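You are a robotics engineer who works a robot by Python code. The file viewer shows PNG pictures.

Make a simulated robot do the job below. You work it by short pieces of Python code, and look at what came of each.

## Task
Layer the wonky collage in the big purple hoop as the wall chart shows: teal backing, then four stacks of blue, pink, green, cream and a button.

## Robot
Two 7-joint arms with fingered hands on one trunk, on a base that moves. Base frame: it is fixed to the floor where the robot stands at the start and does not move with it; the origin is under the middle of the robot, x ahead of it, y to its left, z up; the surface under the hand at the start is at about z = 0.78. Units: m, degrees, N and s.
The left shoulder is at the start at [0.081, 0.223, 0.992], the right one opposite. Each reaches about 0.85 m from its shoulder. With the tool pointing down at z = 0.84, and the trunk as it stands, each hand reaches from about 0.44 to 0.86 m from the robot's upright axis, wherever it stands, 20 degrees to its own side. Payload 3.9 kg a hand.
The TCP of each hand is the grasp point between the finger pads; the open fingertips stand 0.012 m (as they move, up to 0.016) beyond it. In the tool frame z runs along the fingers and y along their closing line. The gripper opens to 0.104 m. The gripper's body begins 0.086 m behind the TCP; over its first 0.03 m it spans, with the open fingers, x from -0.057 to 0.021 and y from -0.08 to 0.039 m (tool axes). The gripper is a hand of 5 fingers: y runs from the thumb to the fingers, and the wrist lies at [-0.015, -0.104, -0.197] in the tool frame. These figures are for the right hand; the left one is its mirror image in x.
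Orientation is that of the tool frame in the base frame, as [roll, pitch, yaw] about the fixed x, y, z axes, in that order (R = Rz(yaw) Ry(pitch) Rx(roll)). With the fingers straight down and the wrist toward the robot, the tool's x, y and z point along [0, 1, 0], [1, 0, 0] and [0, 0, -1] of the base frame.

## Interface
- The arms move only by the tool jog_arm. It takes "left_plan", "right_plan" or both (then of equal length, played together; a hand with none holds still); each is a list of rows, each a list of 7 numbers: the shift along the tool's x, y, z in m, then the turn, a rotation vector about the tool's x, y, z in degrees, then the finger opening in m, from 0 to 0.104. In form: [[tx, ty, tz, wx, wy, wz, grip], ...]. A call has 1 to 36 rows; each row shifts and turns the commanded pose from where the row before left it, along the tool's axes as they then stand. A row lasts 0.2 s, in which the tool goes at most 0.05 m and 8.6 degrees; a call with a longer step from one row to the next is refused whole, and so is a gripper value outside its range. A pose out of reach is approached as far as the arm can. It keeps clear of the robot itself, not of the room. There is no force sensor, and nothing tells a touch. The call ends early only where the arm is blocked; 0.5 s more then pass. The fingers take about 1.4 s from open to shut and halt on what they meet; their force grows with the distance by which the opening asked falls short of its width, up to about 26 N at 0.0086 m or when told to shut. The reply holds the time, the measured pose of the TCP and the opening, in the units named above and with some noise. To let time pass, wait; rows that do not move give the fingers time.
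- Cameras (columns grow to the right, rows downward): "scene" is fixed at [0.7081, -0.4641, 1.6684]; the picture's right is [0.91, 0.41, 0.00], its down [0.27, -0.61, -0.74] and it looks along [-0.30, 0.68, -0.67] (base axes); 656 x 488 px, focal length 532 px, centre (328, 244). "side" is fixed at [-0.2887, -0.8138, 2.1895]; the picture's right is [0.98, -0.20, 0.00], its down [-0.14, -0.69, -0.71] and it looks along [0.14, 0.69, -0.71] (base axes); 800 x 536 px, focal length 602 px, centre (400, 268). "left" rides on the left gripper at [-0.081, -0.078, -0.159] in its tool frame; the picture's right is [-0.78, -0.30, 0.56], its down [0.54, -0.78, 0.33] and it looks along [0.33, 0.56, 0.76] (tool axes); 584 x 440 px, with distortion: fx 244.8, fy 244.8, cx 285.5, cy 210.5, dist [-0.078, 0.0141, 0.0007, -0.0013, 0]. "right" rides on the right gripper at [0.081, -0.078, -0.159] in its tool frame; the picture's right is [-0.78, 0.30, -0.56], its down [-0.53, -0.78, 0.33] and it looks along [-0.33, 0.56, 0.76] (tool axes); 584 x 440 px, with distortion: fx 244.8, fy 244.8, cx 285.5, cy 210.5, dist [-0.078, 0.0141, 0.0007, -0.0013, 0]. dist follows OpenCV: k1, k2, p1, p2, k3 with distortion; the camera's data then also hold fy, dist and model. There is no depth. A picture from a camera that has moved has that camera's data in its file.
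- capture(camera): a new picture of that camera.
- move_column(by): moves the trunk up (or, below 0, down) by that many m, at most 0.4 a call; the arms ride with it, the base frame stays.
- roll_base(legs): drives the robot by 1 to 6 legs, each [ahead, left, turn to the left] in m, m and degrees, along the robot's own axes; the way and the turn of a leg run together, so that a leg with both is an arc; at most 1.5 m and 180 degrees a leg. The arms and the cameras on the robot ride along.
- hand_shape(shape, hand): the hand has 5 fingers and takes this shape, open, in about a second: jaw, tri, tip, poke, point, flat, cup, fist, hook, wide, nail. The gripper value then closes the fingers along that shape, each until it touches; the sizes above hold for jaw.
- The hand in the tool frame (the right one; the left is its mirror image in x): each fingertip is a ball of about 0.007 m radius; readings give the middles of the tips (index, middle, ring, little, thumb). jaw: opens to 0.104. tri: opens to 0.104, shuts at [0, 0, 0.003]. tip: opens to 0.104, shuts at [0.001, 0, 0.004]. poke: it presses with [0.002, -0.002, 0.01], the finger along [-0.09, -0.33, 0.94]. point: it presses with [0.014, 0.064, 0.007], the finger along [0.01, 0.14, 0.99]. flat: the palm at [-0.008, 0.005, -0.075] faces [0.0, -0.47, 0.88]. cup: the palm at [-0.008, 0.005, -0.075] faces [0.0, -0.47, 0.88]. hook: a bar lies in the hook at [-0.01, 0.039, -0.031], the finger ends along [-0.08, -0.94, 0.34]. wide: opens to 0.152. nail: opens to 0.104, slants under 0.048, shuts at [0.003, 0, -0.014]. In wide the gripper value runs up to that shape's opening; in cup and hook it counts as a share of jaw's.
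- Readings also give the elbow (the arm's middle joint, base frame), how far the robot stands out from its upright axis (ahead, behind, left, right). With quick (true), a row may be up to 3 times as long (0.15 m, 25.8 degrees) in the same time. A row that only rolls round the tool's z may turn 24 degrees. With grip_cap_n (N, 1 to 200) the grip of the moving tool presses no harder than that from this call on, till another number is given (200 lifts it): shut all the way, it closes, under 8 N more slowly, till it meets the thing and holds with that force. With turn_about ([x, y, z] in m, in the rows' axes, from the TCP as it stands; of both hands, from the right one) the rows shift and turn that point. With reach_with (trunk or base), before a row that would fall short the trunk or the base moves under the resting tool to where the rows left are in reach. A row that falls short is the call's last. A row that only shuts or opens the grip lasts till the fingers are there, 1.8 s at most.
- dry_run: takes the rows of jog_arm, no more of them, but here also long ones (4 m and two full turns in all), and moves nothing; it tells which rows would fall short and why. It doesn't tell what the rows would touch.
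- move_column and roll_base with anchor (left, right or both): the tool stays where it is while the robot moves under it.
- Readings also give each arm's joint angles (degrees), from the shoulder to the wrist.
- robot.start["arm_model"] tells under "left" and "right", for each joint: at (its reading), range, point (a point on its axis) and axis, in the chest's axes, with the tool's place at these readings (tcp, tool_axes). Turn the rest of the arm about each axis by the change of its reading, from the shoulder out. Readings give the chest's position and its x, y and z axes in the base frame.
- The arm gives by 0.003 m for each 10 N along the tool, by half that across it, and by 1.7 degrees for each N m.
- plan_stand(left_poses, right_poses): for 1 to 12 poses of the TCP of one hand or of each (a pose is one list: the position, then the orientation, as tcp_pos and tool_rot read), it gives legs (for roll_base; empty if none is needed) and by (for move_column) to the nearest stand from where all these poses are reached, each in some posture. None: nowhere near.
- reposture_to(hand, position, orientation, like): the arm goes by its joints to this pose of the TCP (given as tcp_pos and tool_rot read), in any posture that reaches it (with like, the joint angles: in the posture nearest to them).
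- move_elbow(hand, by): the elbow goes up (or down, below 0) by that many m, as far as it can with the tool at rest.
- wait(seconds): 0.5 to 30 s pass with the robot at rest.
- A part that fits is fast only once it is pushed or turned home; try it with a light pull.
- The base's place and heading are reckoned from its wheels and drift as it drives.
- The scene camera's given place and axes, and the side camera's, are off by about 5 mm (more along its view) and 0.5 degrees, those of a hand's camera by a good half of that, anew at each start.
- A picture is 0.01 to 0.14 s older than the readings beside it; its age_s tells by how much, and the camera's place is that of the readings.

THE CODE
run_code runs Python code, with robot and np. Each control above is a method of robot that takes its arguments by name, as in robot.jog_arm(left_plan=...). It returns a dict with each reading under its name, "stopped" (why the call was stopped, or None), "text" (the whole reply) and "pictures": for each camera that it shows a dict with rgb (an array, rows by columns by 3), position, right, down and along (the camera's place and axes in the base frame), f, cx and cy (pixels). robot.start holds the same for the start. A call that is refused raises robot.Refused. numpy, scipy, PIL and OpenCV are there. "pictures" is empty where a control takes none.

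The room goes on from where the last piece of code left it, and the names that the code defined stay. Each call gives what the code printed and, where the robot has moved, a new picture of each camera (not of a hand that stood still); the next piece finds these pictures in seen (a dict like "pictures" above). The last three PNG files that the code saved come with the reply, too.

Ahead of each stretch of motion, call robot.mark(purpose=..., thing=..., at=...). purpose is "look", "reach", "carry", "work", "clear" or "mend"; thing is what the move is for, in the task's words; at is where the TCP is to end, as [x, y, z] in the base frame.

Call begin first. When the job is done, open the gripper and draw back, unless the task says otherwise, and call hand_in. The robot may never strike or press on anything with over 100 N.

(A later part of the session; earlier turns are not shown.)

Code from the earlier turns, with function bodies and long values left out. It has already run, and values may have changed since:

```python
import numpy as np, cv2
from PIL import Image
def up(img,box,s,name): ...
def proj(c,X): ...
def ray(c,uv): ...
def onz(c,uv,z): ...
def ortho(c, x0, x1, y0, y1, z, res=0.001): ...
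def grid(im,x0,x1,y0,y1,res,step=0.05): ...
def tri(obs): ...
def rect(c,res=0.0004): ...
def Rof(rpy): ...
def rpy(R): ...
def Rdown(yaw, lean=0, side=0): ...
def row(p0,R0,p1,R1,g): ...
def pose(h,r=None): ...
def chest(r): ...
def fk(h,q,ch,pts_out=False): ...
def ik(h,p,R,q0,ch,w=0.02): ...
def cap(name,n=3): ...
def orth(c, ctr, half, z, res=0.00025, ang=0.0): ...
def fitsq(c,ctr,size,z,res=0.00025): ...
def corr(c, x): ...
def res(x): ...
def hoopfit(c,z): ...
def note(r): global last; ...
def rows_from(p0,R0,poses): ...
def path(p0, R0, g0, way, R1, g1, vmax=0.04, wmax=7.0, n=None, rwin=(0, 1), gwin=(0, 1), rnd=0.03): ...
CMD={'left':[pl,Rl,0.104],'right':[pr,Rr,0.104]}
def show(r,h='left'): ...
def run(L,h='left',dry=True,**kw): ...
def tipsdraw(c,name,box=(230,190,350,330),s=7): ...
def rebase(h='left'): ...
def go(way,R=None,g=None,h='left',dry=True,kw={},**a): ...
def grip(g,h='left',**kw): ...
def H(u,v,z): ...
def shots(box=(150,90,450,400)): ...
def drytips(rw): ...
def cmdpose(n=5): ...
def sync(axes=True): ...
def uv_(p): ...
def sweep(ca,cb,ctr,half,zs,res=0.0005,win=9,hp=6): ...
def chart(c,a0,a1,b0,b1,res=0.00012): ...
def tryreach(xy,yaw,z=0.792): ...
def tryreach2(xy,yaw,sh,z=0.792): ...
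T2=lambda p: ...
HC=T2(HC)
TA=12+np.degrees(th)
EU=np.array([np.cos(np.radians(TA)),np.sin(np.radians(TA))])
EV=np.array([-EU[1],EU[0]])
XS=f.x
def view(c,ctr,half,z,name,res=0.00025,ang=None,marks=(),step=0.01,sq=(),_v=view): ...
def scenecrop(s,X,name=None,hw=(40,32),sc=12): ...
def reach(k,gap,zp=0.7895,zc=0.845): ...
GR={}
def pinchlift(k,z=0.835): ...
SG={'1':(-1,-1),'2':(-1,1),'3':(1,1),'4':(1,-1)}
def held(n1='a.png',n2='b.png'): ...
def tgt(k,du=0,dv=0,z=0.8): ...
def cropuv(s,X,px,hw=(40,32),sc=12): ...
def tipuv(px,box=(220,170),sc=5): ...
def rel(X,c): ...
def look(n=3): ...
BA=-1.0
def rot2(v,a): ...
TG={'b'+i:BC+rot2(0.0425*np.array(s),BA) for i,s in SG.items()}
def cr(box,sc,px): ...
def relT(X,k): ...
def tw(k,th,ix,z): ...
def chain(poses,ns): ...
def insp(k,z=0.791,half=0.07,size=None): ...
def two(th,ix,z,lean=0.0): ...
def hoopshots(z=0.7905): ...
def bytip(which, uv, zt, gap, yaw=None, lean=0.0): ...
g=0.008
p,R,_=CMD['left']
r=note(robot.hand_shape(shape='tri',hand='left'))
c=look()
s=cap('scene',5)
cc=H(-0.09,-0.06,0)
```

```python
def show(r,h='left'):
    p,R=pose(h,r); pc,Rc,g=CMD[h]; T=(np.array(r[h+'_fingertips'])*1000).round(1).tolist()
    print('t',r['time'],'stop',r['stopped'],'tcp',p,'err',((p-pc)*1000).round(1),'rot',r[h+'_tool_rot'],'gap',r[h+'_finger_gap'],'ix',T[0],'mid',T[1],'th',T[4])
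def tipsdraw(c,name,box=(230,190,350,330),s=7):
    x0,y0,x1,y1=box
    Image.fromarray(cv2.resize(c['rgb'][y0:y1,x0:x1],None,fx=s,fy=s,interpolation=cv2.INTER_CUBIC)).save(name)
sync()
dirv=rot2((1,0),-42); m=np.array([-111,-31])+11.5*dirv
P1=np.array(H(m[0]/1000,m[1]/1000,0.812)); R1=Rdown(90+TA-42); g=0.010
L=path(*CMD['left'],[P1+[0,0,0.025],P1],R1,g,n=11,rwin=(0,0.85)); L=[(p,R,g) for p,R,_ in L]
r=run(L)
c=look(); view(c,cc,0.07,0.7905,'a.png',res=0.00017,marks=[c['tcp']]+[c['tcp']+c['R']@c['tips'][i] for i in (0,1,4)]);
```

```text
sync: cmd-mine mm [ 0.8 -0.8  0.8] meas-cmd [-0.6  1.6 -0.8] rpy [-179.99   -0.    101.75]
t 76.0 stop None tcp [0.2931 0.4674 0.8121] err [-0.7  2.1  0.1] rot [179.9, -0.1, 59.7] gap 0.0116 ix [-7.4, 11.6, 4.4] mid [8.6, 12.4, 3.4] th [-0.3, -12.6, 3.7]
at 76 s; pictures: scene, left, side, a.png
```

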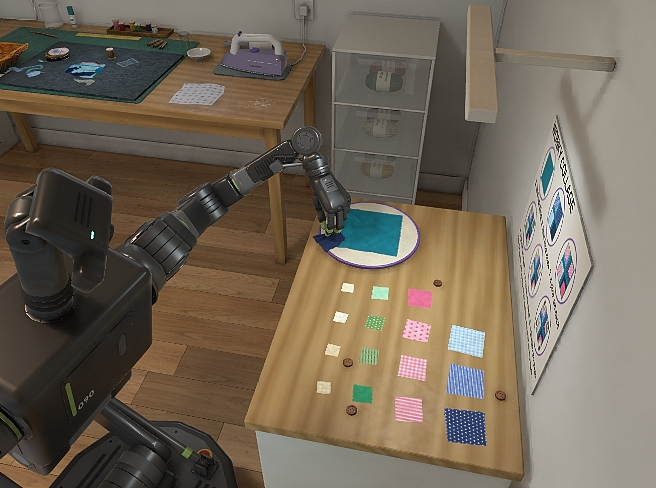

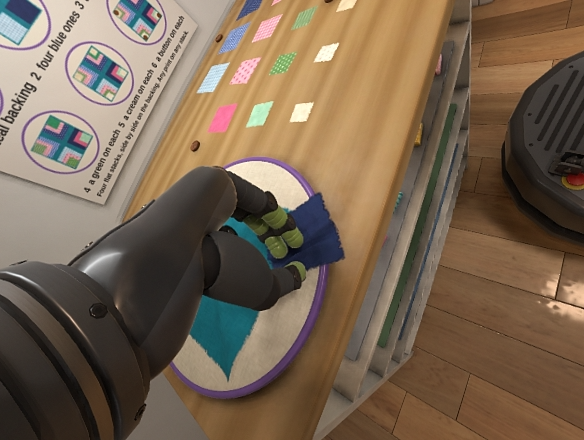

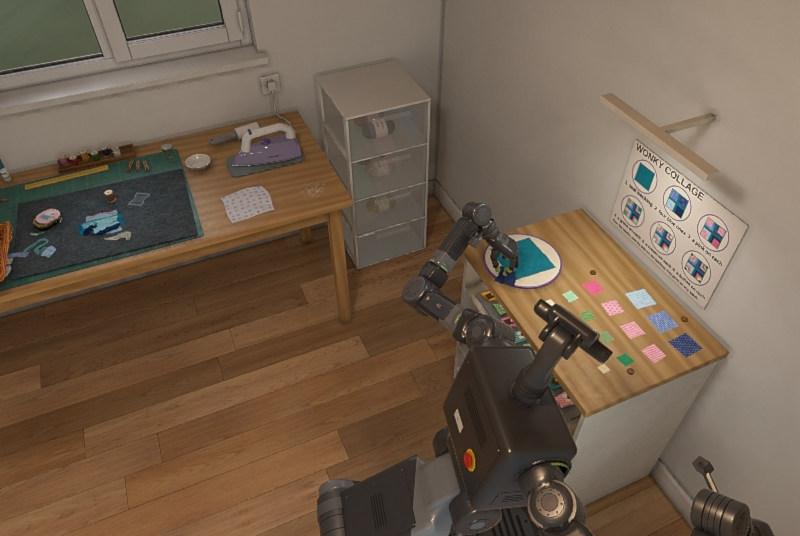

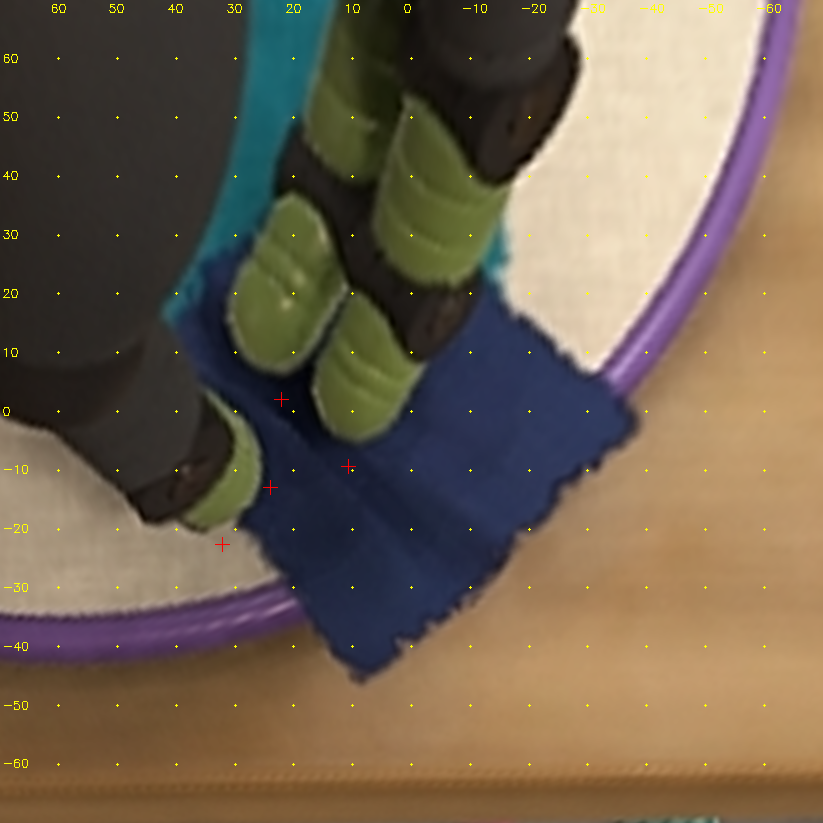

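```python
P2=P1+np.r_[0.002*(dirv[0]*EU+dirv[1]*EV),0]; P2[2]=0.7985
r=go([P2],n=3)
p,R,_=CMD['left']
r=run([(p,R,0.0),(p,R,0.0)],dry=False,grip_cap_n=10)
c,s=held()
```

```text
t 76.8 stop None tcp [0.2948 0.465  0.8013] err [-0.8  0.7  2.8] rot [179.8, -0.2, 59.8] gap 0.0117 ix [-7.4, 11.6, 4.5] mid [8.6, 12.4, 3.4] th [1.5, -13.0, 2.7]
t 78.0 stop None tcp [0.2952 0.4649 0.8013] err [-0.4  0.6  2.8] rot [-180.0, -0.3, 59.8] gap 0.0001 ix [-9.0, 2.1, 4.5] mid [7.6, 2.1, 5.7] th [-0.1, -9.2, 3.6]
at 80 s; pictures: scene, left, side, a.png, b.png
```

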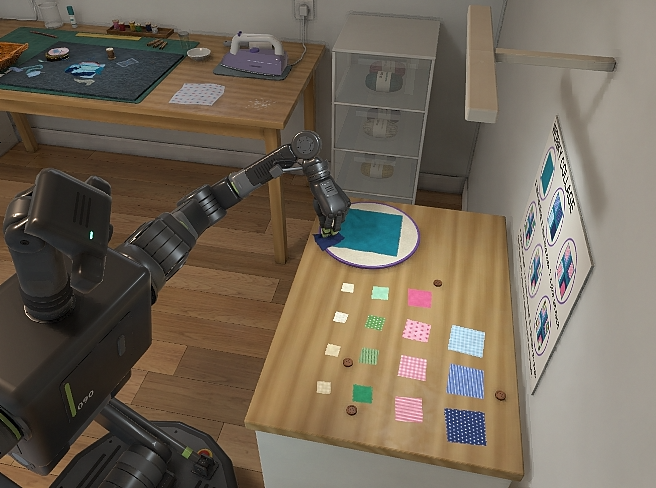

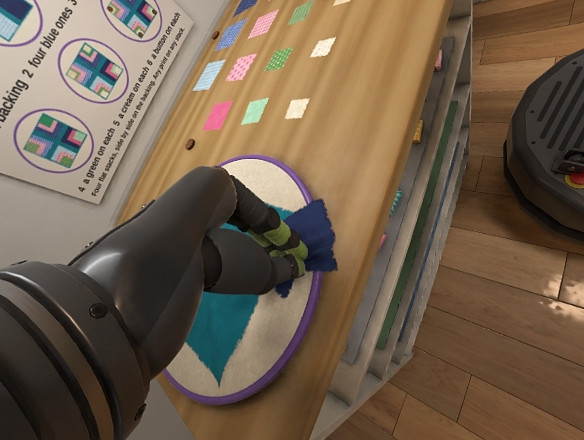

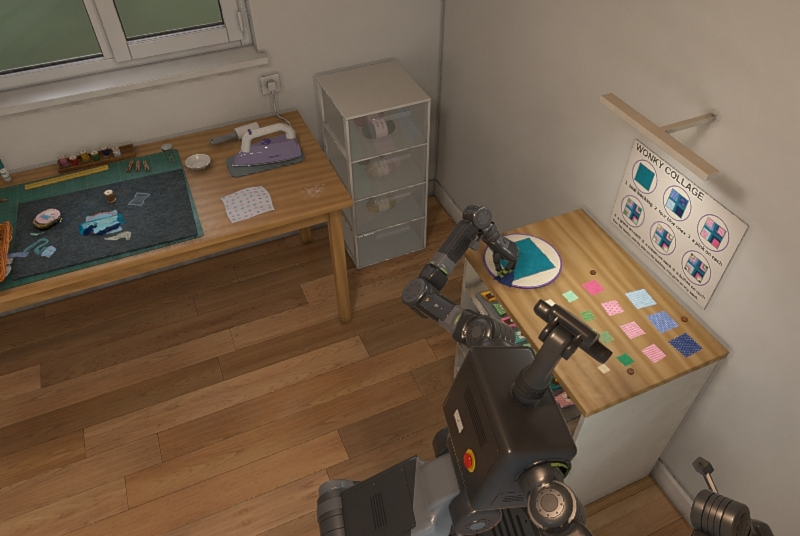

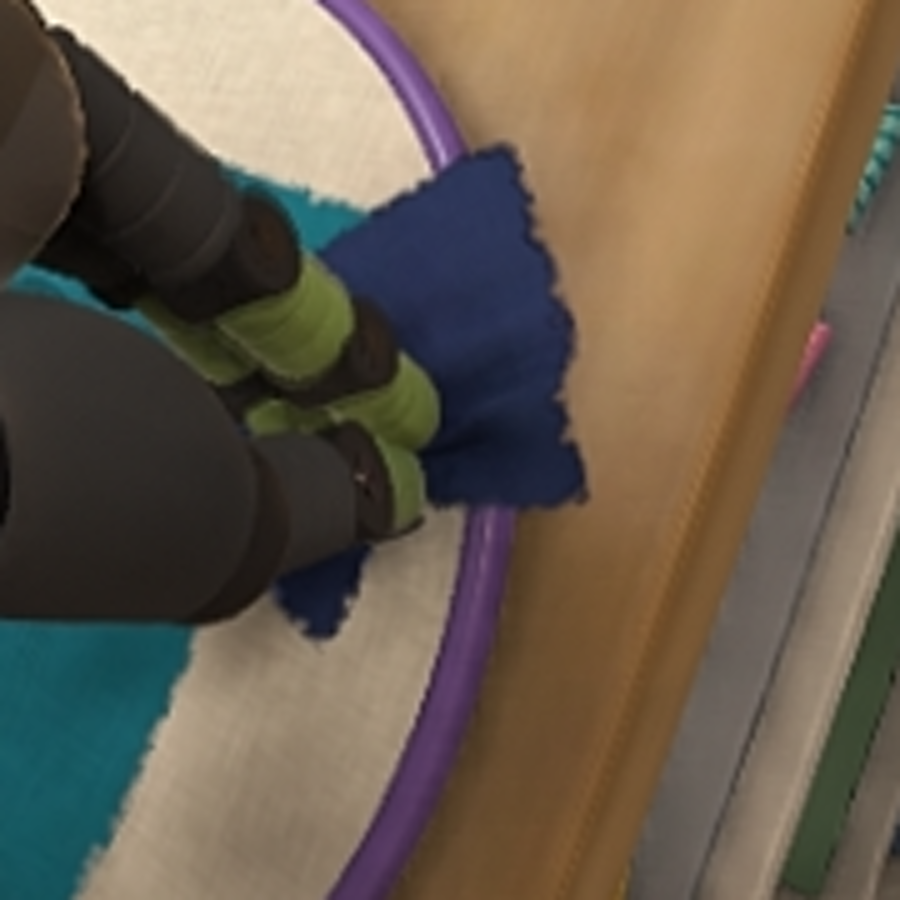

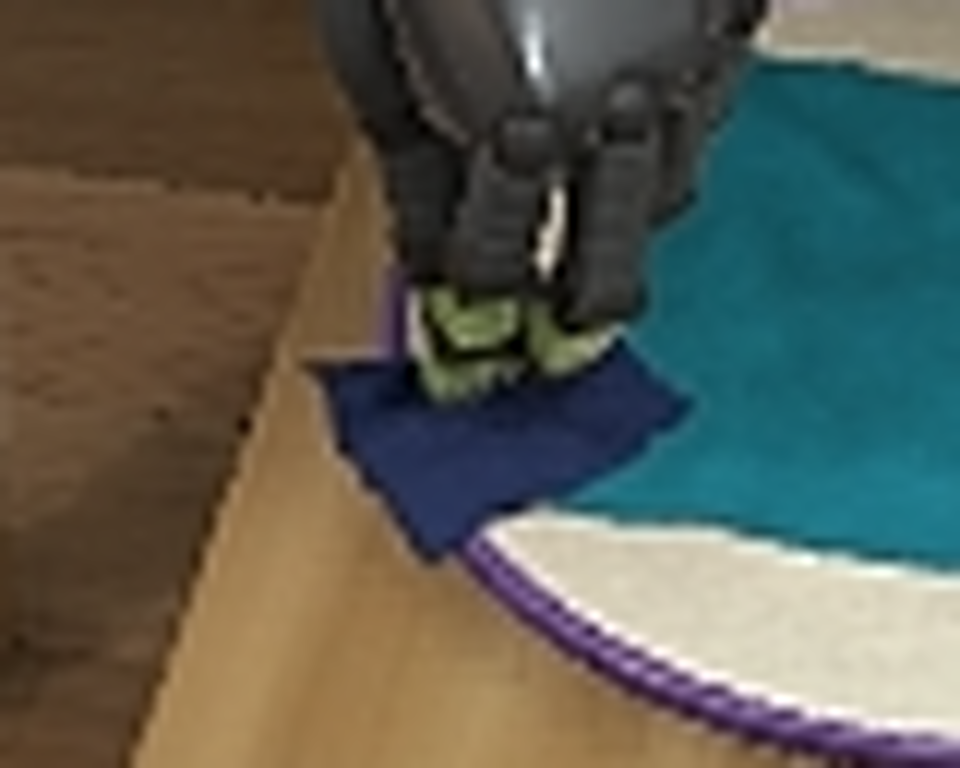

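```python
p=CMD['left'][0]
robot.mark(purpose='carry',thing='blue patch',at=[float(v) for v in tgt('b1',-0.024,0,0.802)])
r=go([p+[0,0,0.045],tgt('b1',-0.005,0,0.868)],Rdown(90+TA+BA),n=13,rwin=(0.3,1))
c,s=held()
view(c,HC,(0.13,0.13),0.7905,'c.png',res=0.00028,sq=[(*HC,TA,0.161)],marks=[c['tcp']],step=0.02);
```

```text
t 82.7 stop None tcp [0.3462 0.4778 0.8673] err [-0.7  1.6 -0.7] rot [-179.9, 0.2, 100.5] gap 0.0001 ix [-9.6, 2.3, 3.8] mid [8.6, 0.9, 3.6] th [-0.5, -2.6, 1.9]
at 87 s; pictures: scene, left, side, a.png, b.png, c.png
```

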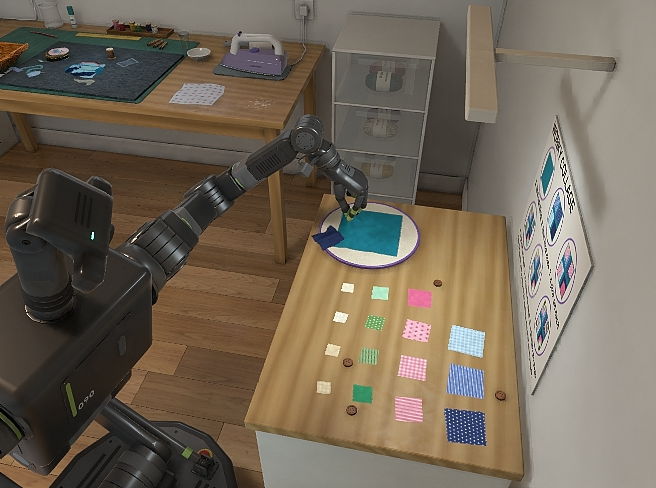

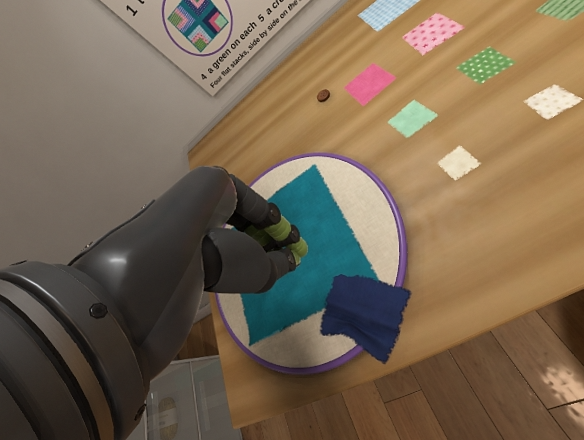

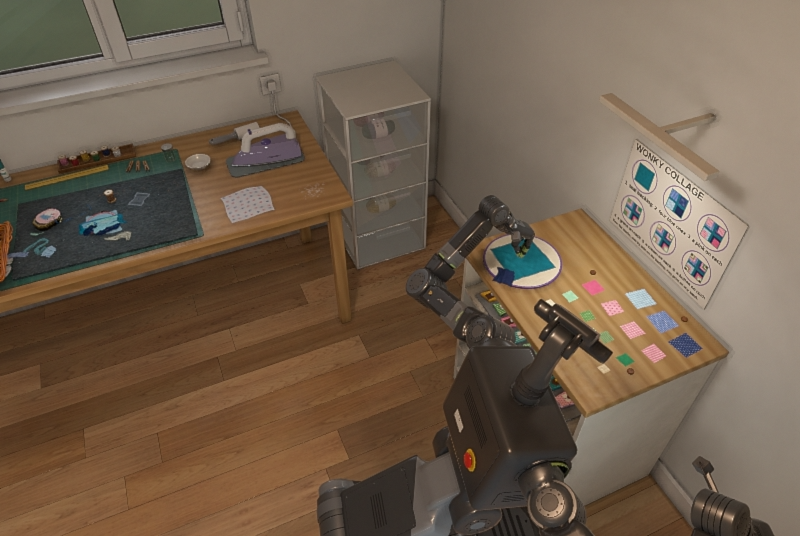

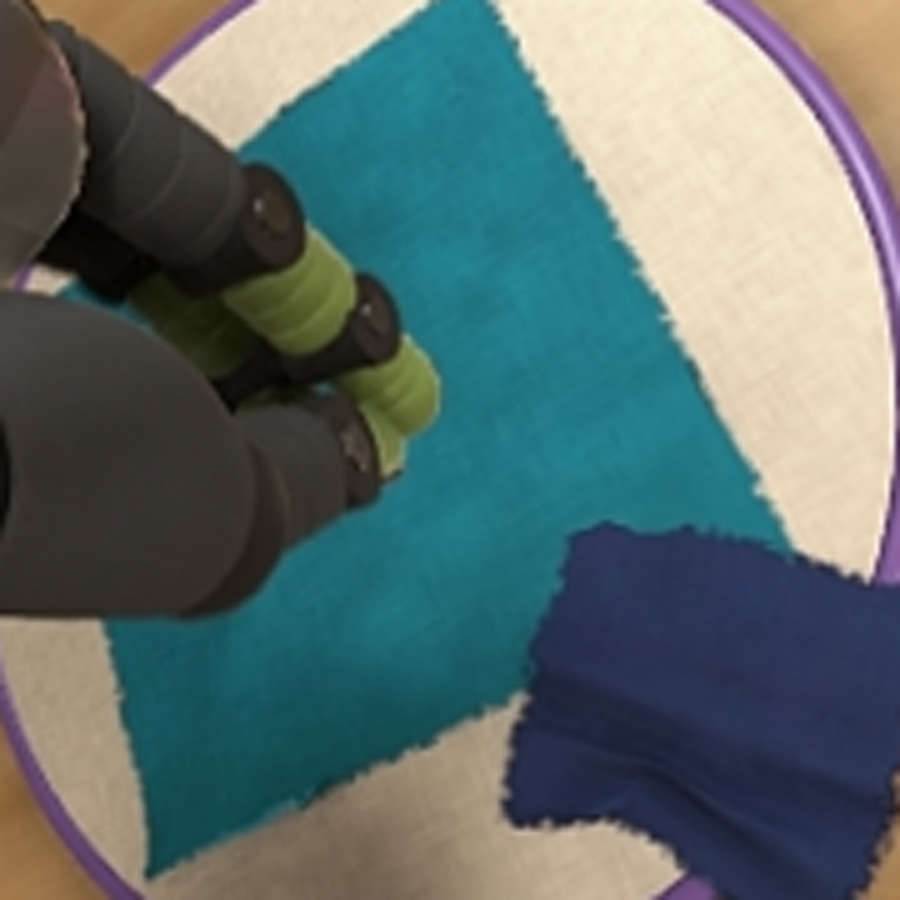

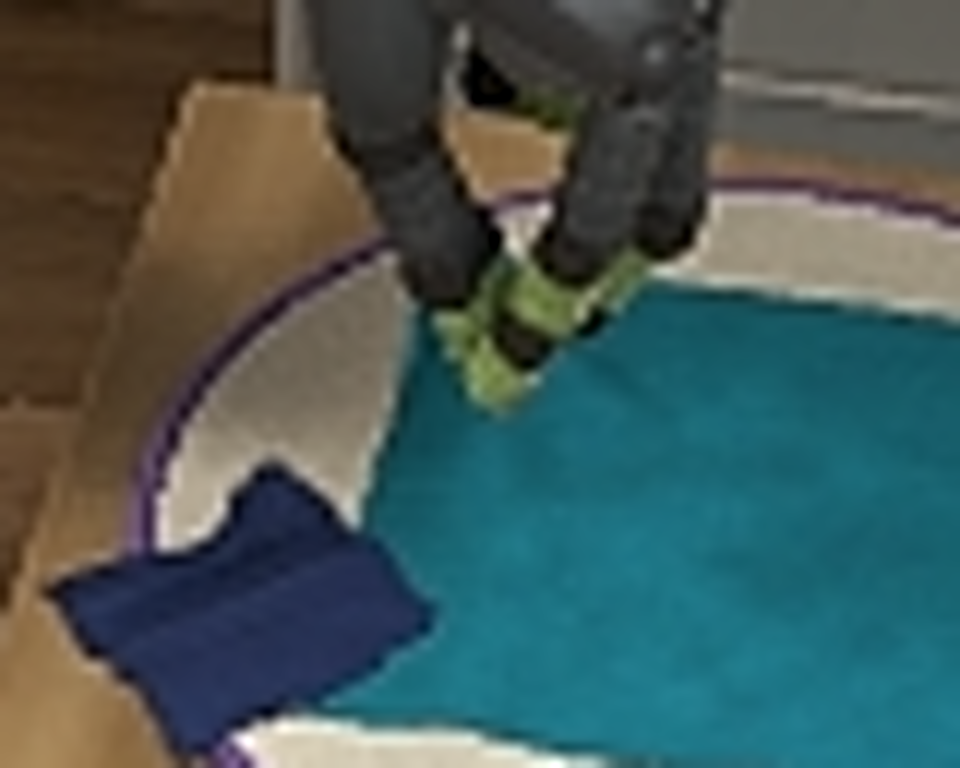

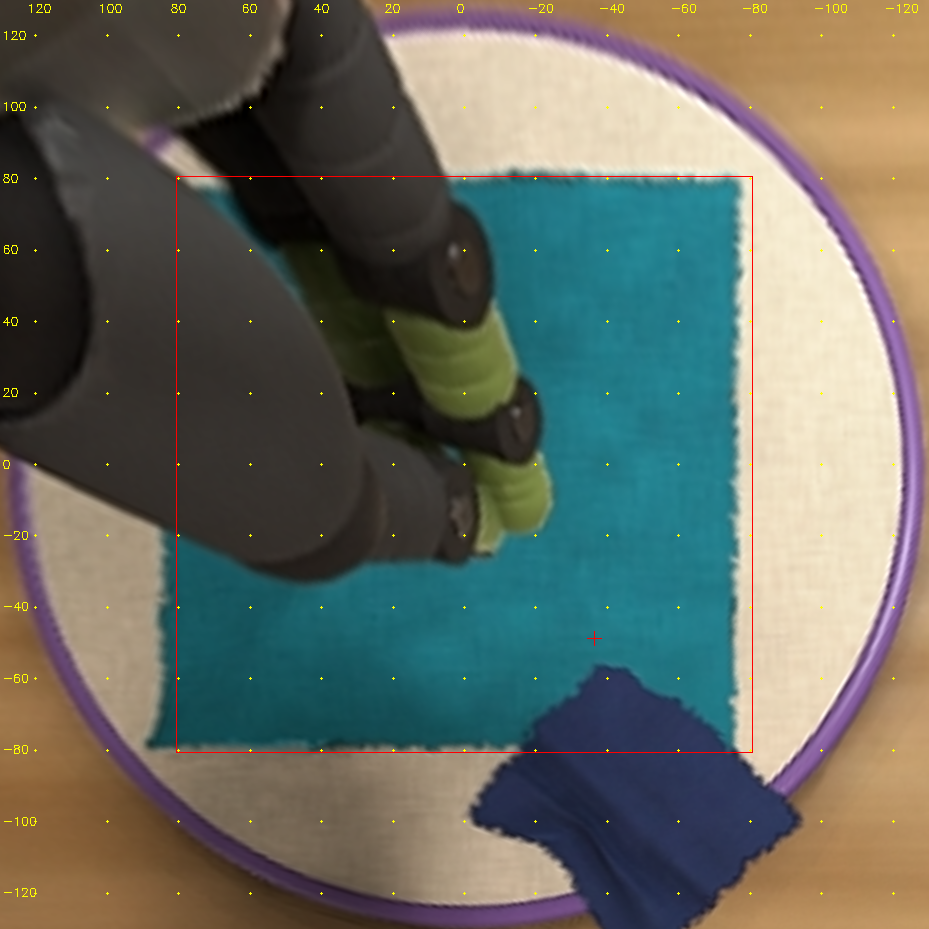

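```python
robot.mark(purpose='mend',thing='blue patch',at=H(-0.1,-0.042,0.801))
view(c,cc,0.07,0.7905,'c.png',res=0.00017)
r=note(robot.hand_shape(shape='tip',hand='left')); CMD['left'][2]=0.104
dirv=rot2((1,0),-46); m=np.array([-109,-31])+16*dirv
P1=np.array(H(m[0]/1000,m[1]/1000,0.816)); R1=Rdown(90+TA-46); g=0.018
L=path(*CMD['left'],[P1+[0,0,0.025],P1],R1,g,n=10,rwin=(0,0.9)); L=[(p,R,g) for p,R,_ in L]
r=run(L)
c=look(); view(c,cc,0.07,0.7905,'a.png',res=0.00017,marks=[c['tcp']]+[c['tcp']+c['R']@c['tips'][i] for i in (0,4)]);
```

```text
t 92.6 stop None tcp [0.298 0.464 0.816] err [-1.1  1.5  0. ] rot [179.9, 0.1, 55.6] gap 0.0198 ix [-1.5, 15.6, 4.2] mid [8.6, -4.1, -47.8] th [-0.2, -17.2, 3.1]
at 93 s; pictures: scene, left, side, c.png, a.png
```

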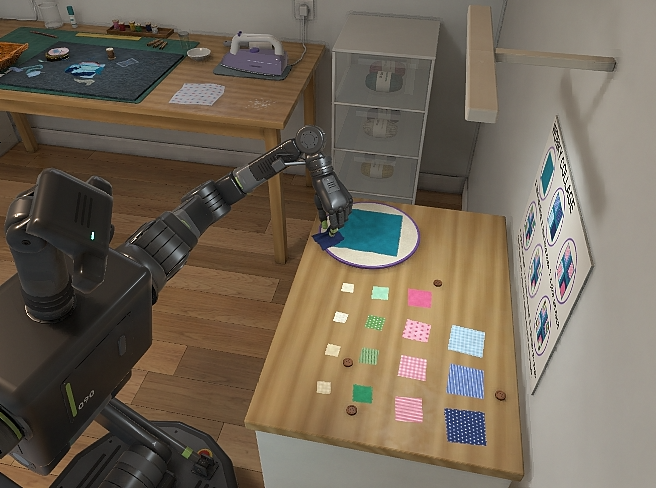

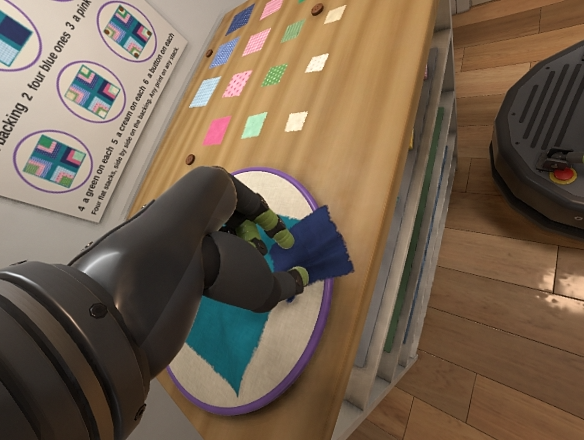

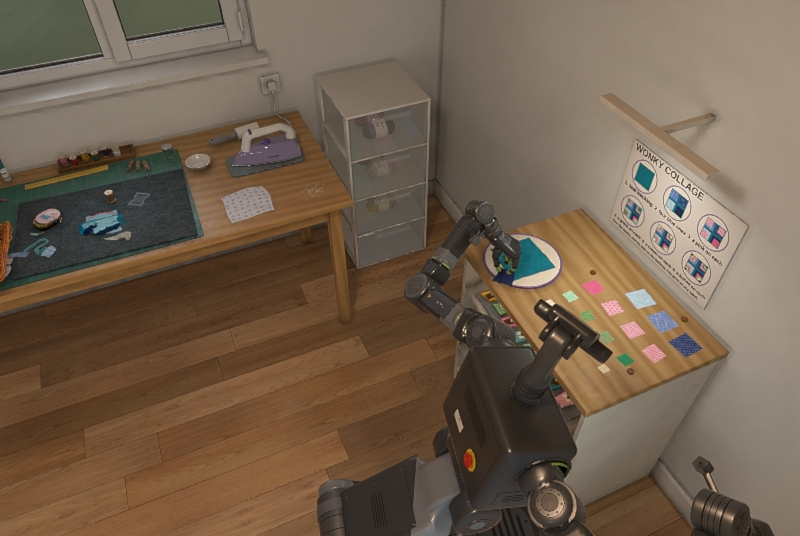

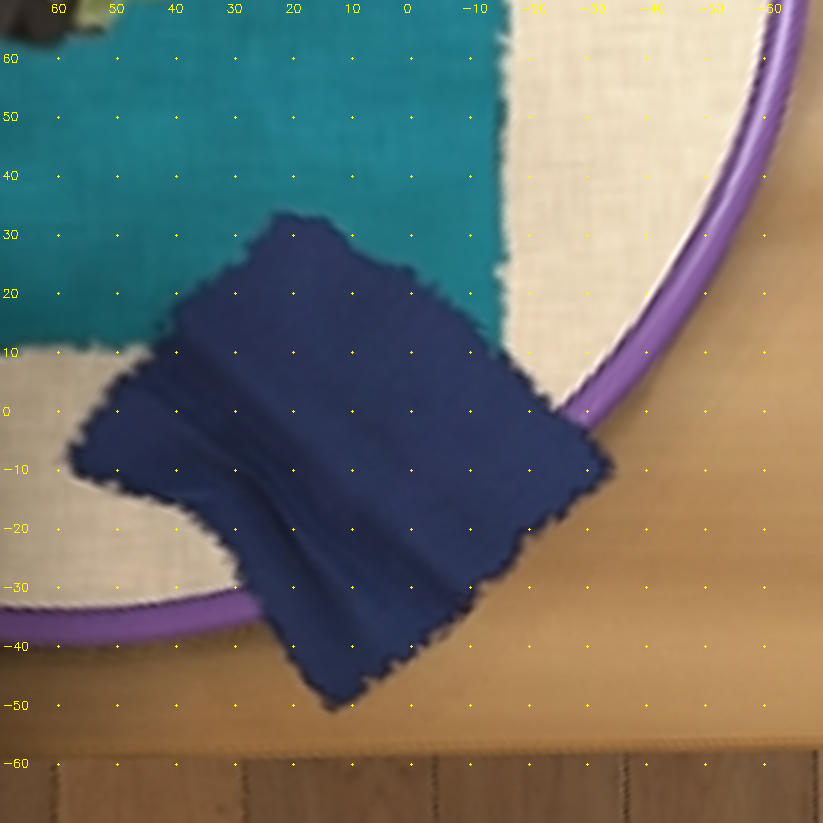

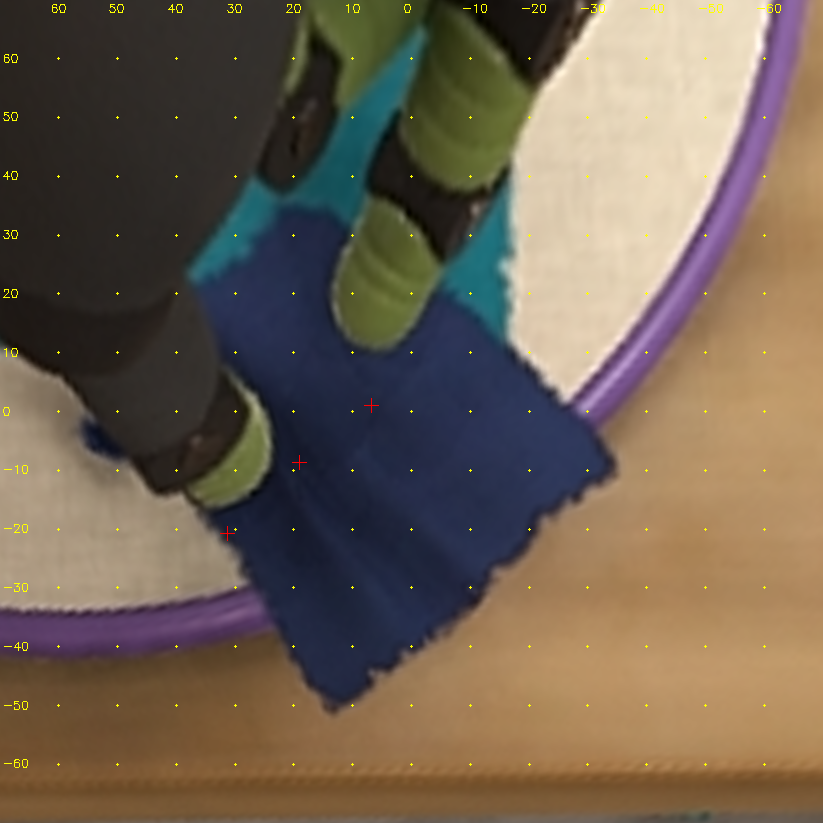

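```python
P2=P1+np.r_[0.003*(dirv[0]*EU+dirv[1]*EV),0]; P2[2]=0.7985
r=go([P2],n=3)
p,R,_=CMD['left']
r=run([(p,R,0.0),(p,R,0.0),(p+[0,0,0.006],R,0.0),(p+[0,0,0.016],R,0.0),(p+[0,0,0.026],R,0.0)],dry=False)
c,s=held()
```

```text
t 93.7 stop None tcp [0.3003 0.46   0.8002] err [-1.3 -0.8  1.7] rot [179.9, 0.0, 55.6] gap 0.0191 ix [-1.4, 8.4, 2.0] mid [7.9, -3.6, -48.9] th [-0.6, -9.8, 0.7]
t 95.5 stop None tcp [0.3005 0.4611 0.8238] err [-1.1  0.3 -0.7] rot [179.8, 0.1, 55.7] gap 0.0105 ix [-2.0, 7.3, 2.5] mid [8.2, -1.8, -59.6] th [-1.1, -7.5, 1.5]
at 100 s; pictures: scene, left, side, a.png, b.png
```

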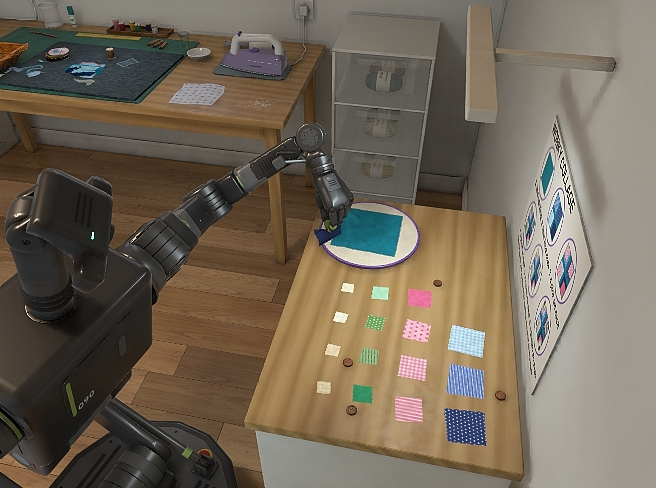

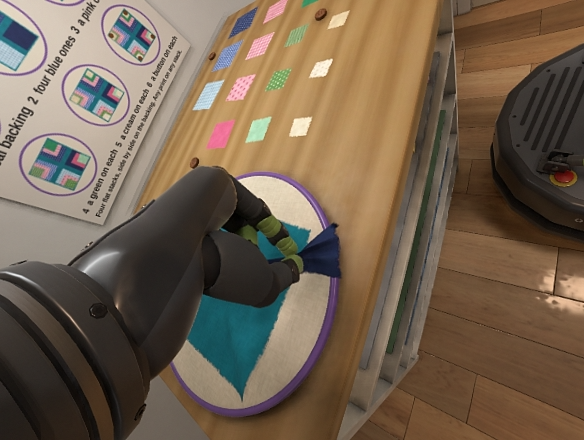

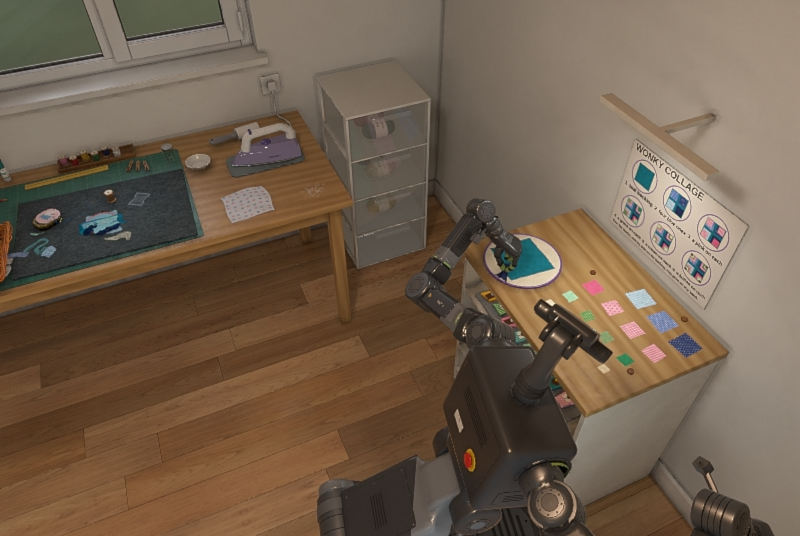

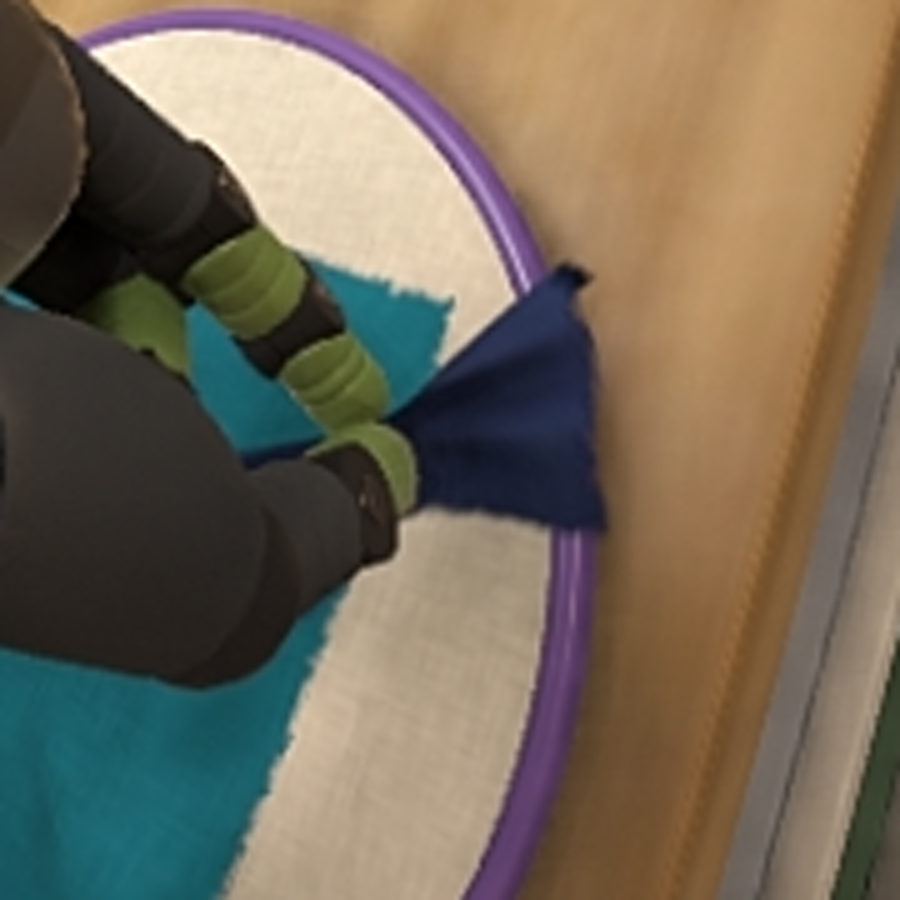

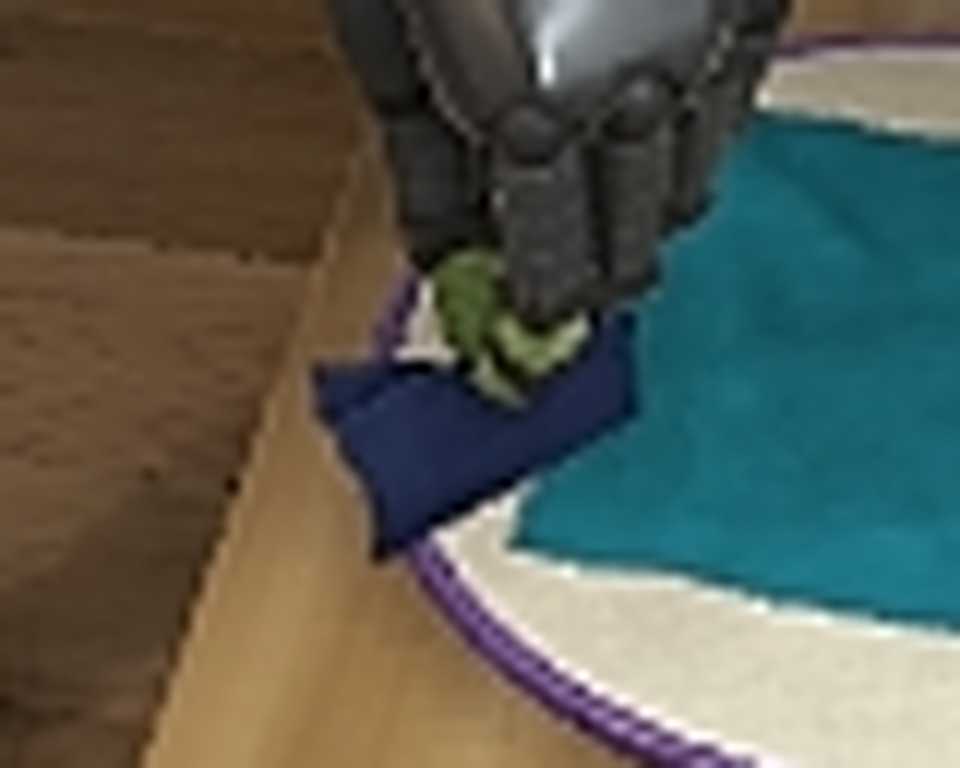

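```python
p=CMD['left'][0]
robot.mark(purpose='carry',thing='blue patch',at=[float(v) for v in tgt('b1',-0.016,0,0.802)])
r=go([p+[0,0,0.03],tgt('b1',0.012,0,0.858)],Rdown(90+TA+BA),n=13,rwin=(0.2,1))
c,s=held()
view(c,HC,(0.13,0.13),0.7905,'c.png',res=0.00028,sq=[(*HC,TA,0.161)],marks=[c['tcp']],step=0.02);
```

```text
t 104.0 stop None tcp [0.3631 0.4794 0.8576] err [-0.5 -0.3 -0.4] rot [-179.8, -0.2, 100.6] gap 0.0105 ix [-2.0, 7.3, 2.5] mid [8.2, -1.8, -59.6] th [0.5, -7.2, 1.1]
at 104 s; pictures: scene, left, side, a.png, b.png, c.png
```

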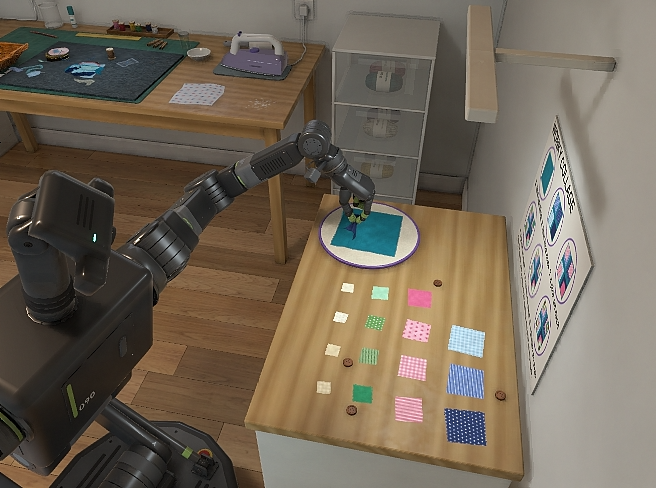

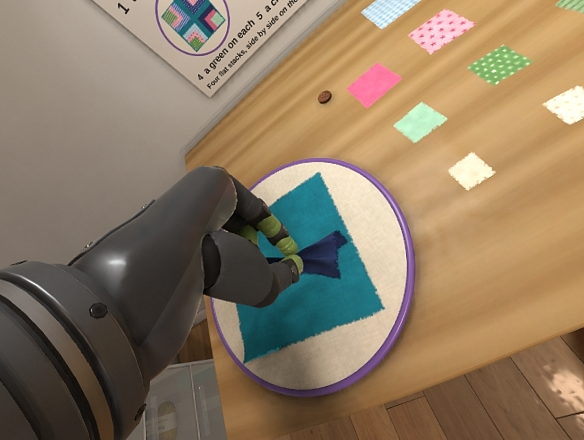

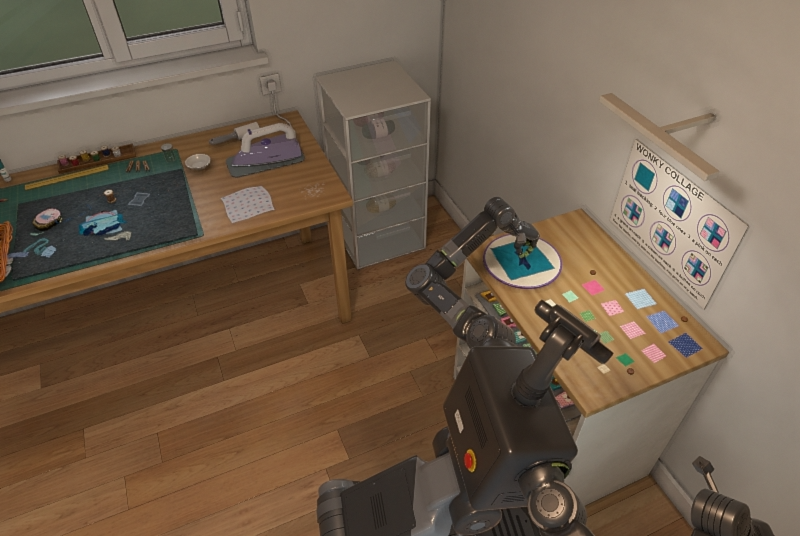

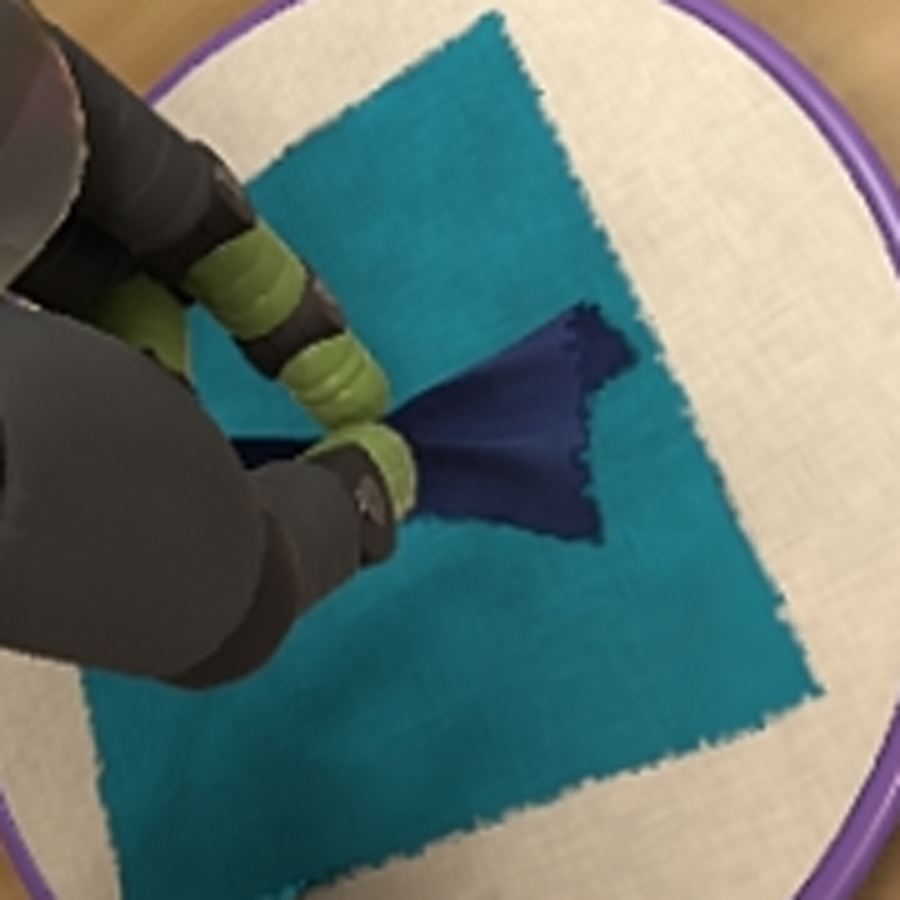

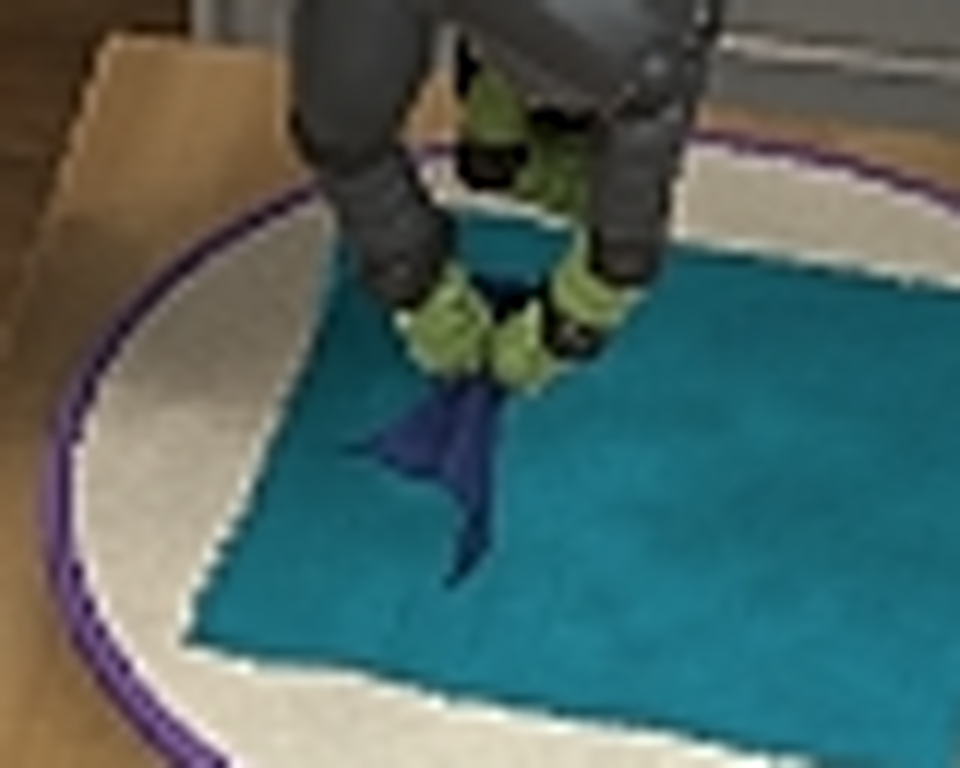

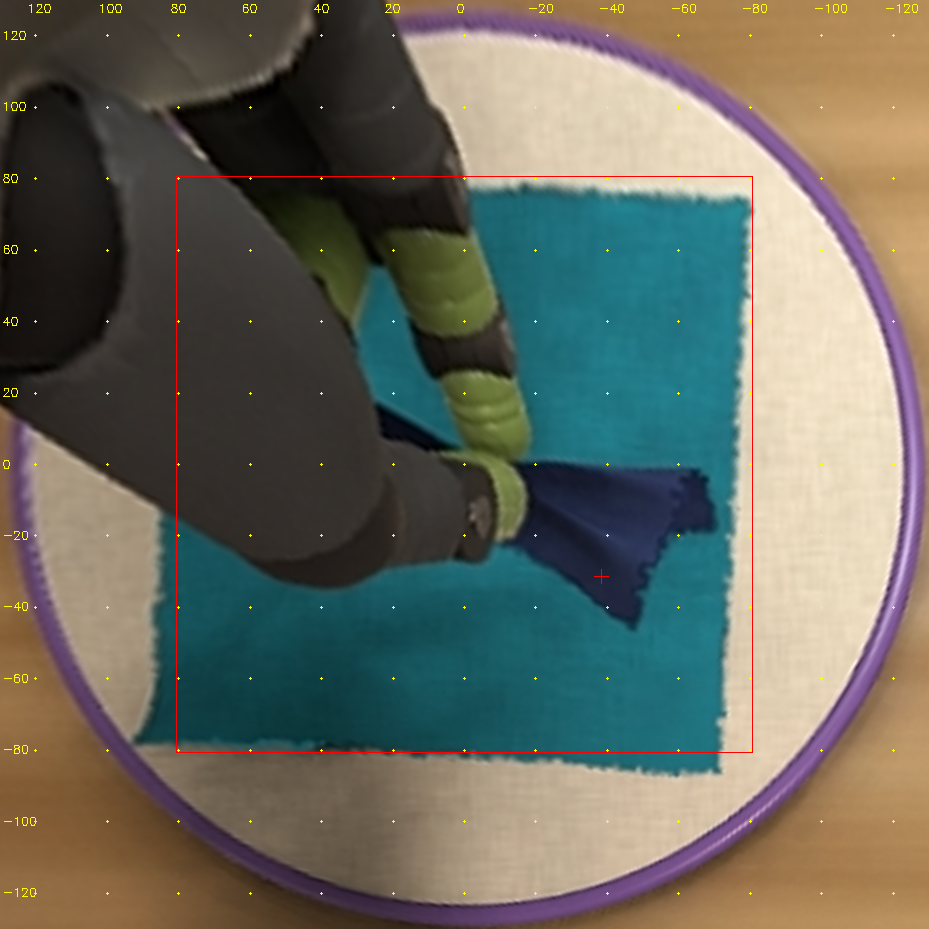

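```python
X0=c['tcp']-[0,0,0.015]
for a,b in (((600,542),(338,452)),((637,353),(448,588)),((585,305),(488,540)),((580,450),(440,478))):
    X,e=tri([(c,tipuv(a)),(corr(s,XS),cropuv(s,X0,b))]); print(rel(X,c),e)
d=cap('side',6); up(d['rgb'],(505,240,545,280),22,'a.png')
```

```text
[-27.2 -23.4 -17.3] [array([-1.5, -1. ]), array([-0.5,  0.3])]
[  0.5 -39.3 -33.9] [array([0.5, 0.3]), array([ 0.2, -0.1])]
[  7.5 -37.8 -21.3] [array([0., 0.]), array([0., 0.])]
[ -8.6 -23.3 -22.9] [array([-4.7, -2.7]), array([-1.5,  0.9])]
at 104 s; pictures: a.png
```

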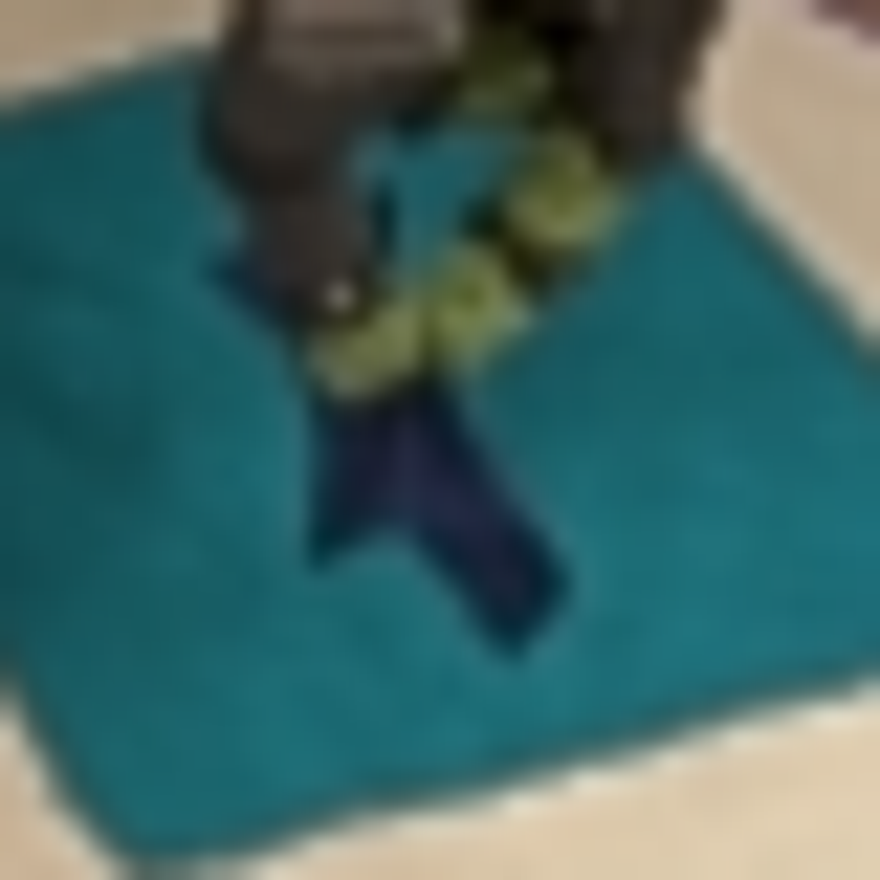

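```python
BC=np.array([-0.002,0.004]); BA=-3.0
def settg():
    for i,s_ in SG.items(): TG['b'+i]=BC+rot2(0.0425*np.array(s_),BA)
settg()
def tgt(k,du=0,dv=0,z=0.8):
    d=rot2((du,dv),BA); return np.array(H(TG[k][0]+d[0],TG[k][1]+d[1],z))
RB=Rdown(90+TA+BA); k='b1'
r=run(chain([(tgt(k,0.04,0,0.85),RB,0),(tgt(k,0.046,0,0.835),RB,0),(tgt(k,0.025,0,0.828),RB,0),(tgt(k,0.005,0,0.823),RB,0),(tgt(k,-0.004,0,0.815),RB,0)],[2,2,3,3,2]))
c,s=insp(k); tipsdraw(c,'c.png',box=(220,170,400,350),s=5)
```

```text
t 106.9 stop None tcp [0.3432 0.4775 0.8149] err [-0.8 -0.9 -0.1] rot [179.9, 0.0, 99.0] gap 0.0105 ix [-2.0, 7.3, 2.5] mid [8.2, -1.8, -59.6] th [0.5, -7.2, 1.1]
at 107 s; pictures: scene, left, side, a.png, b.png, c.png
```

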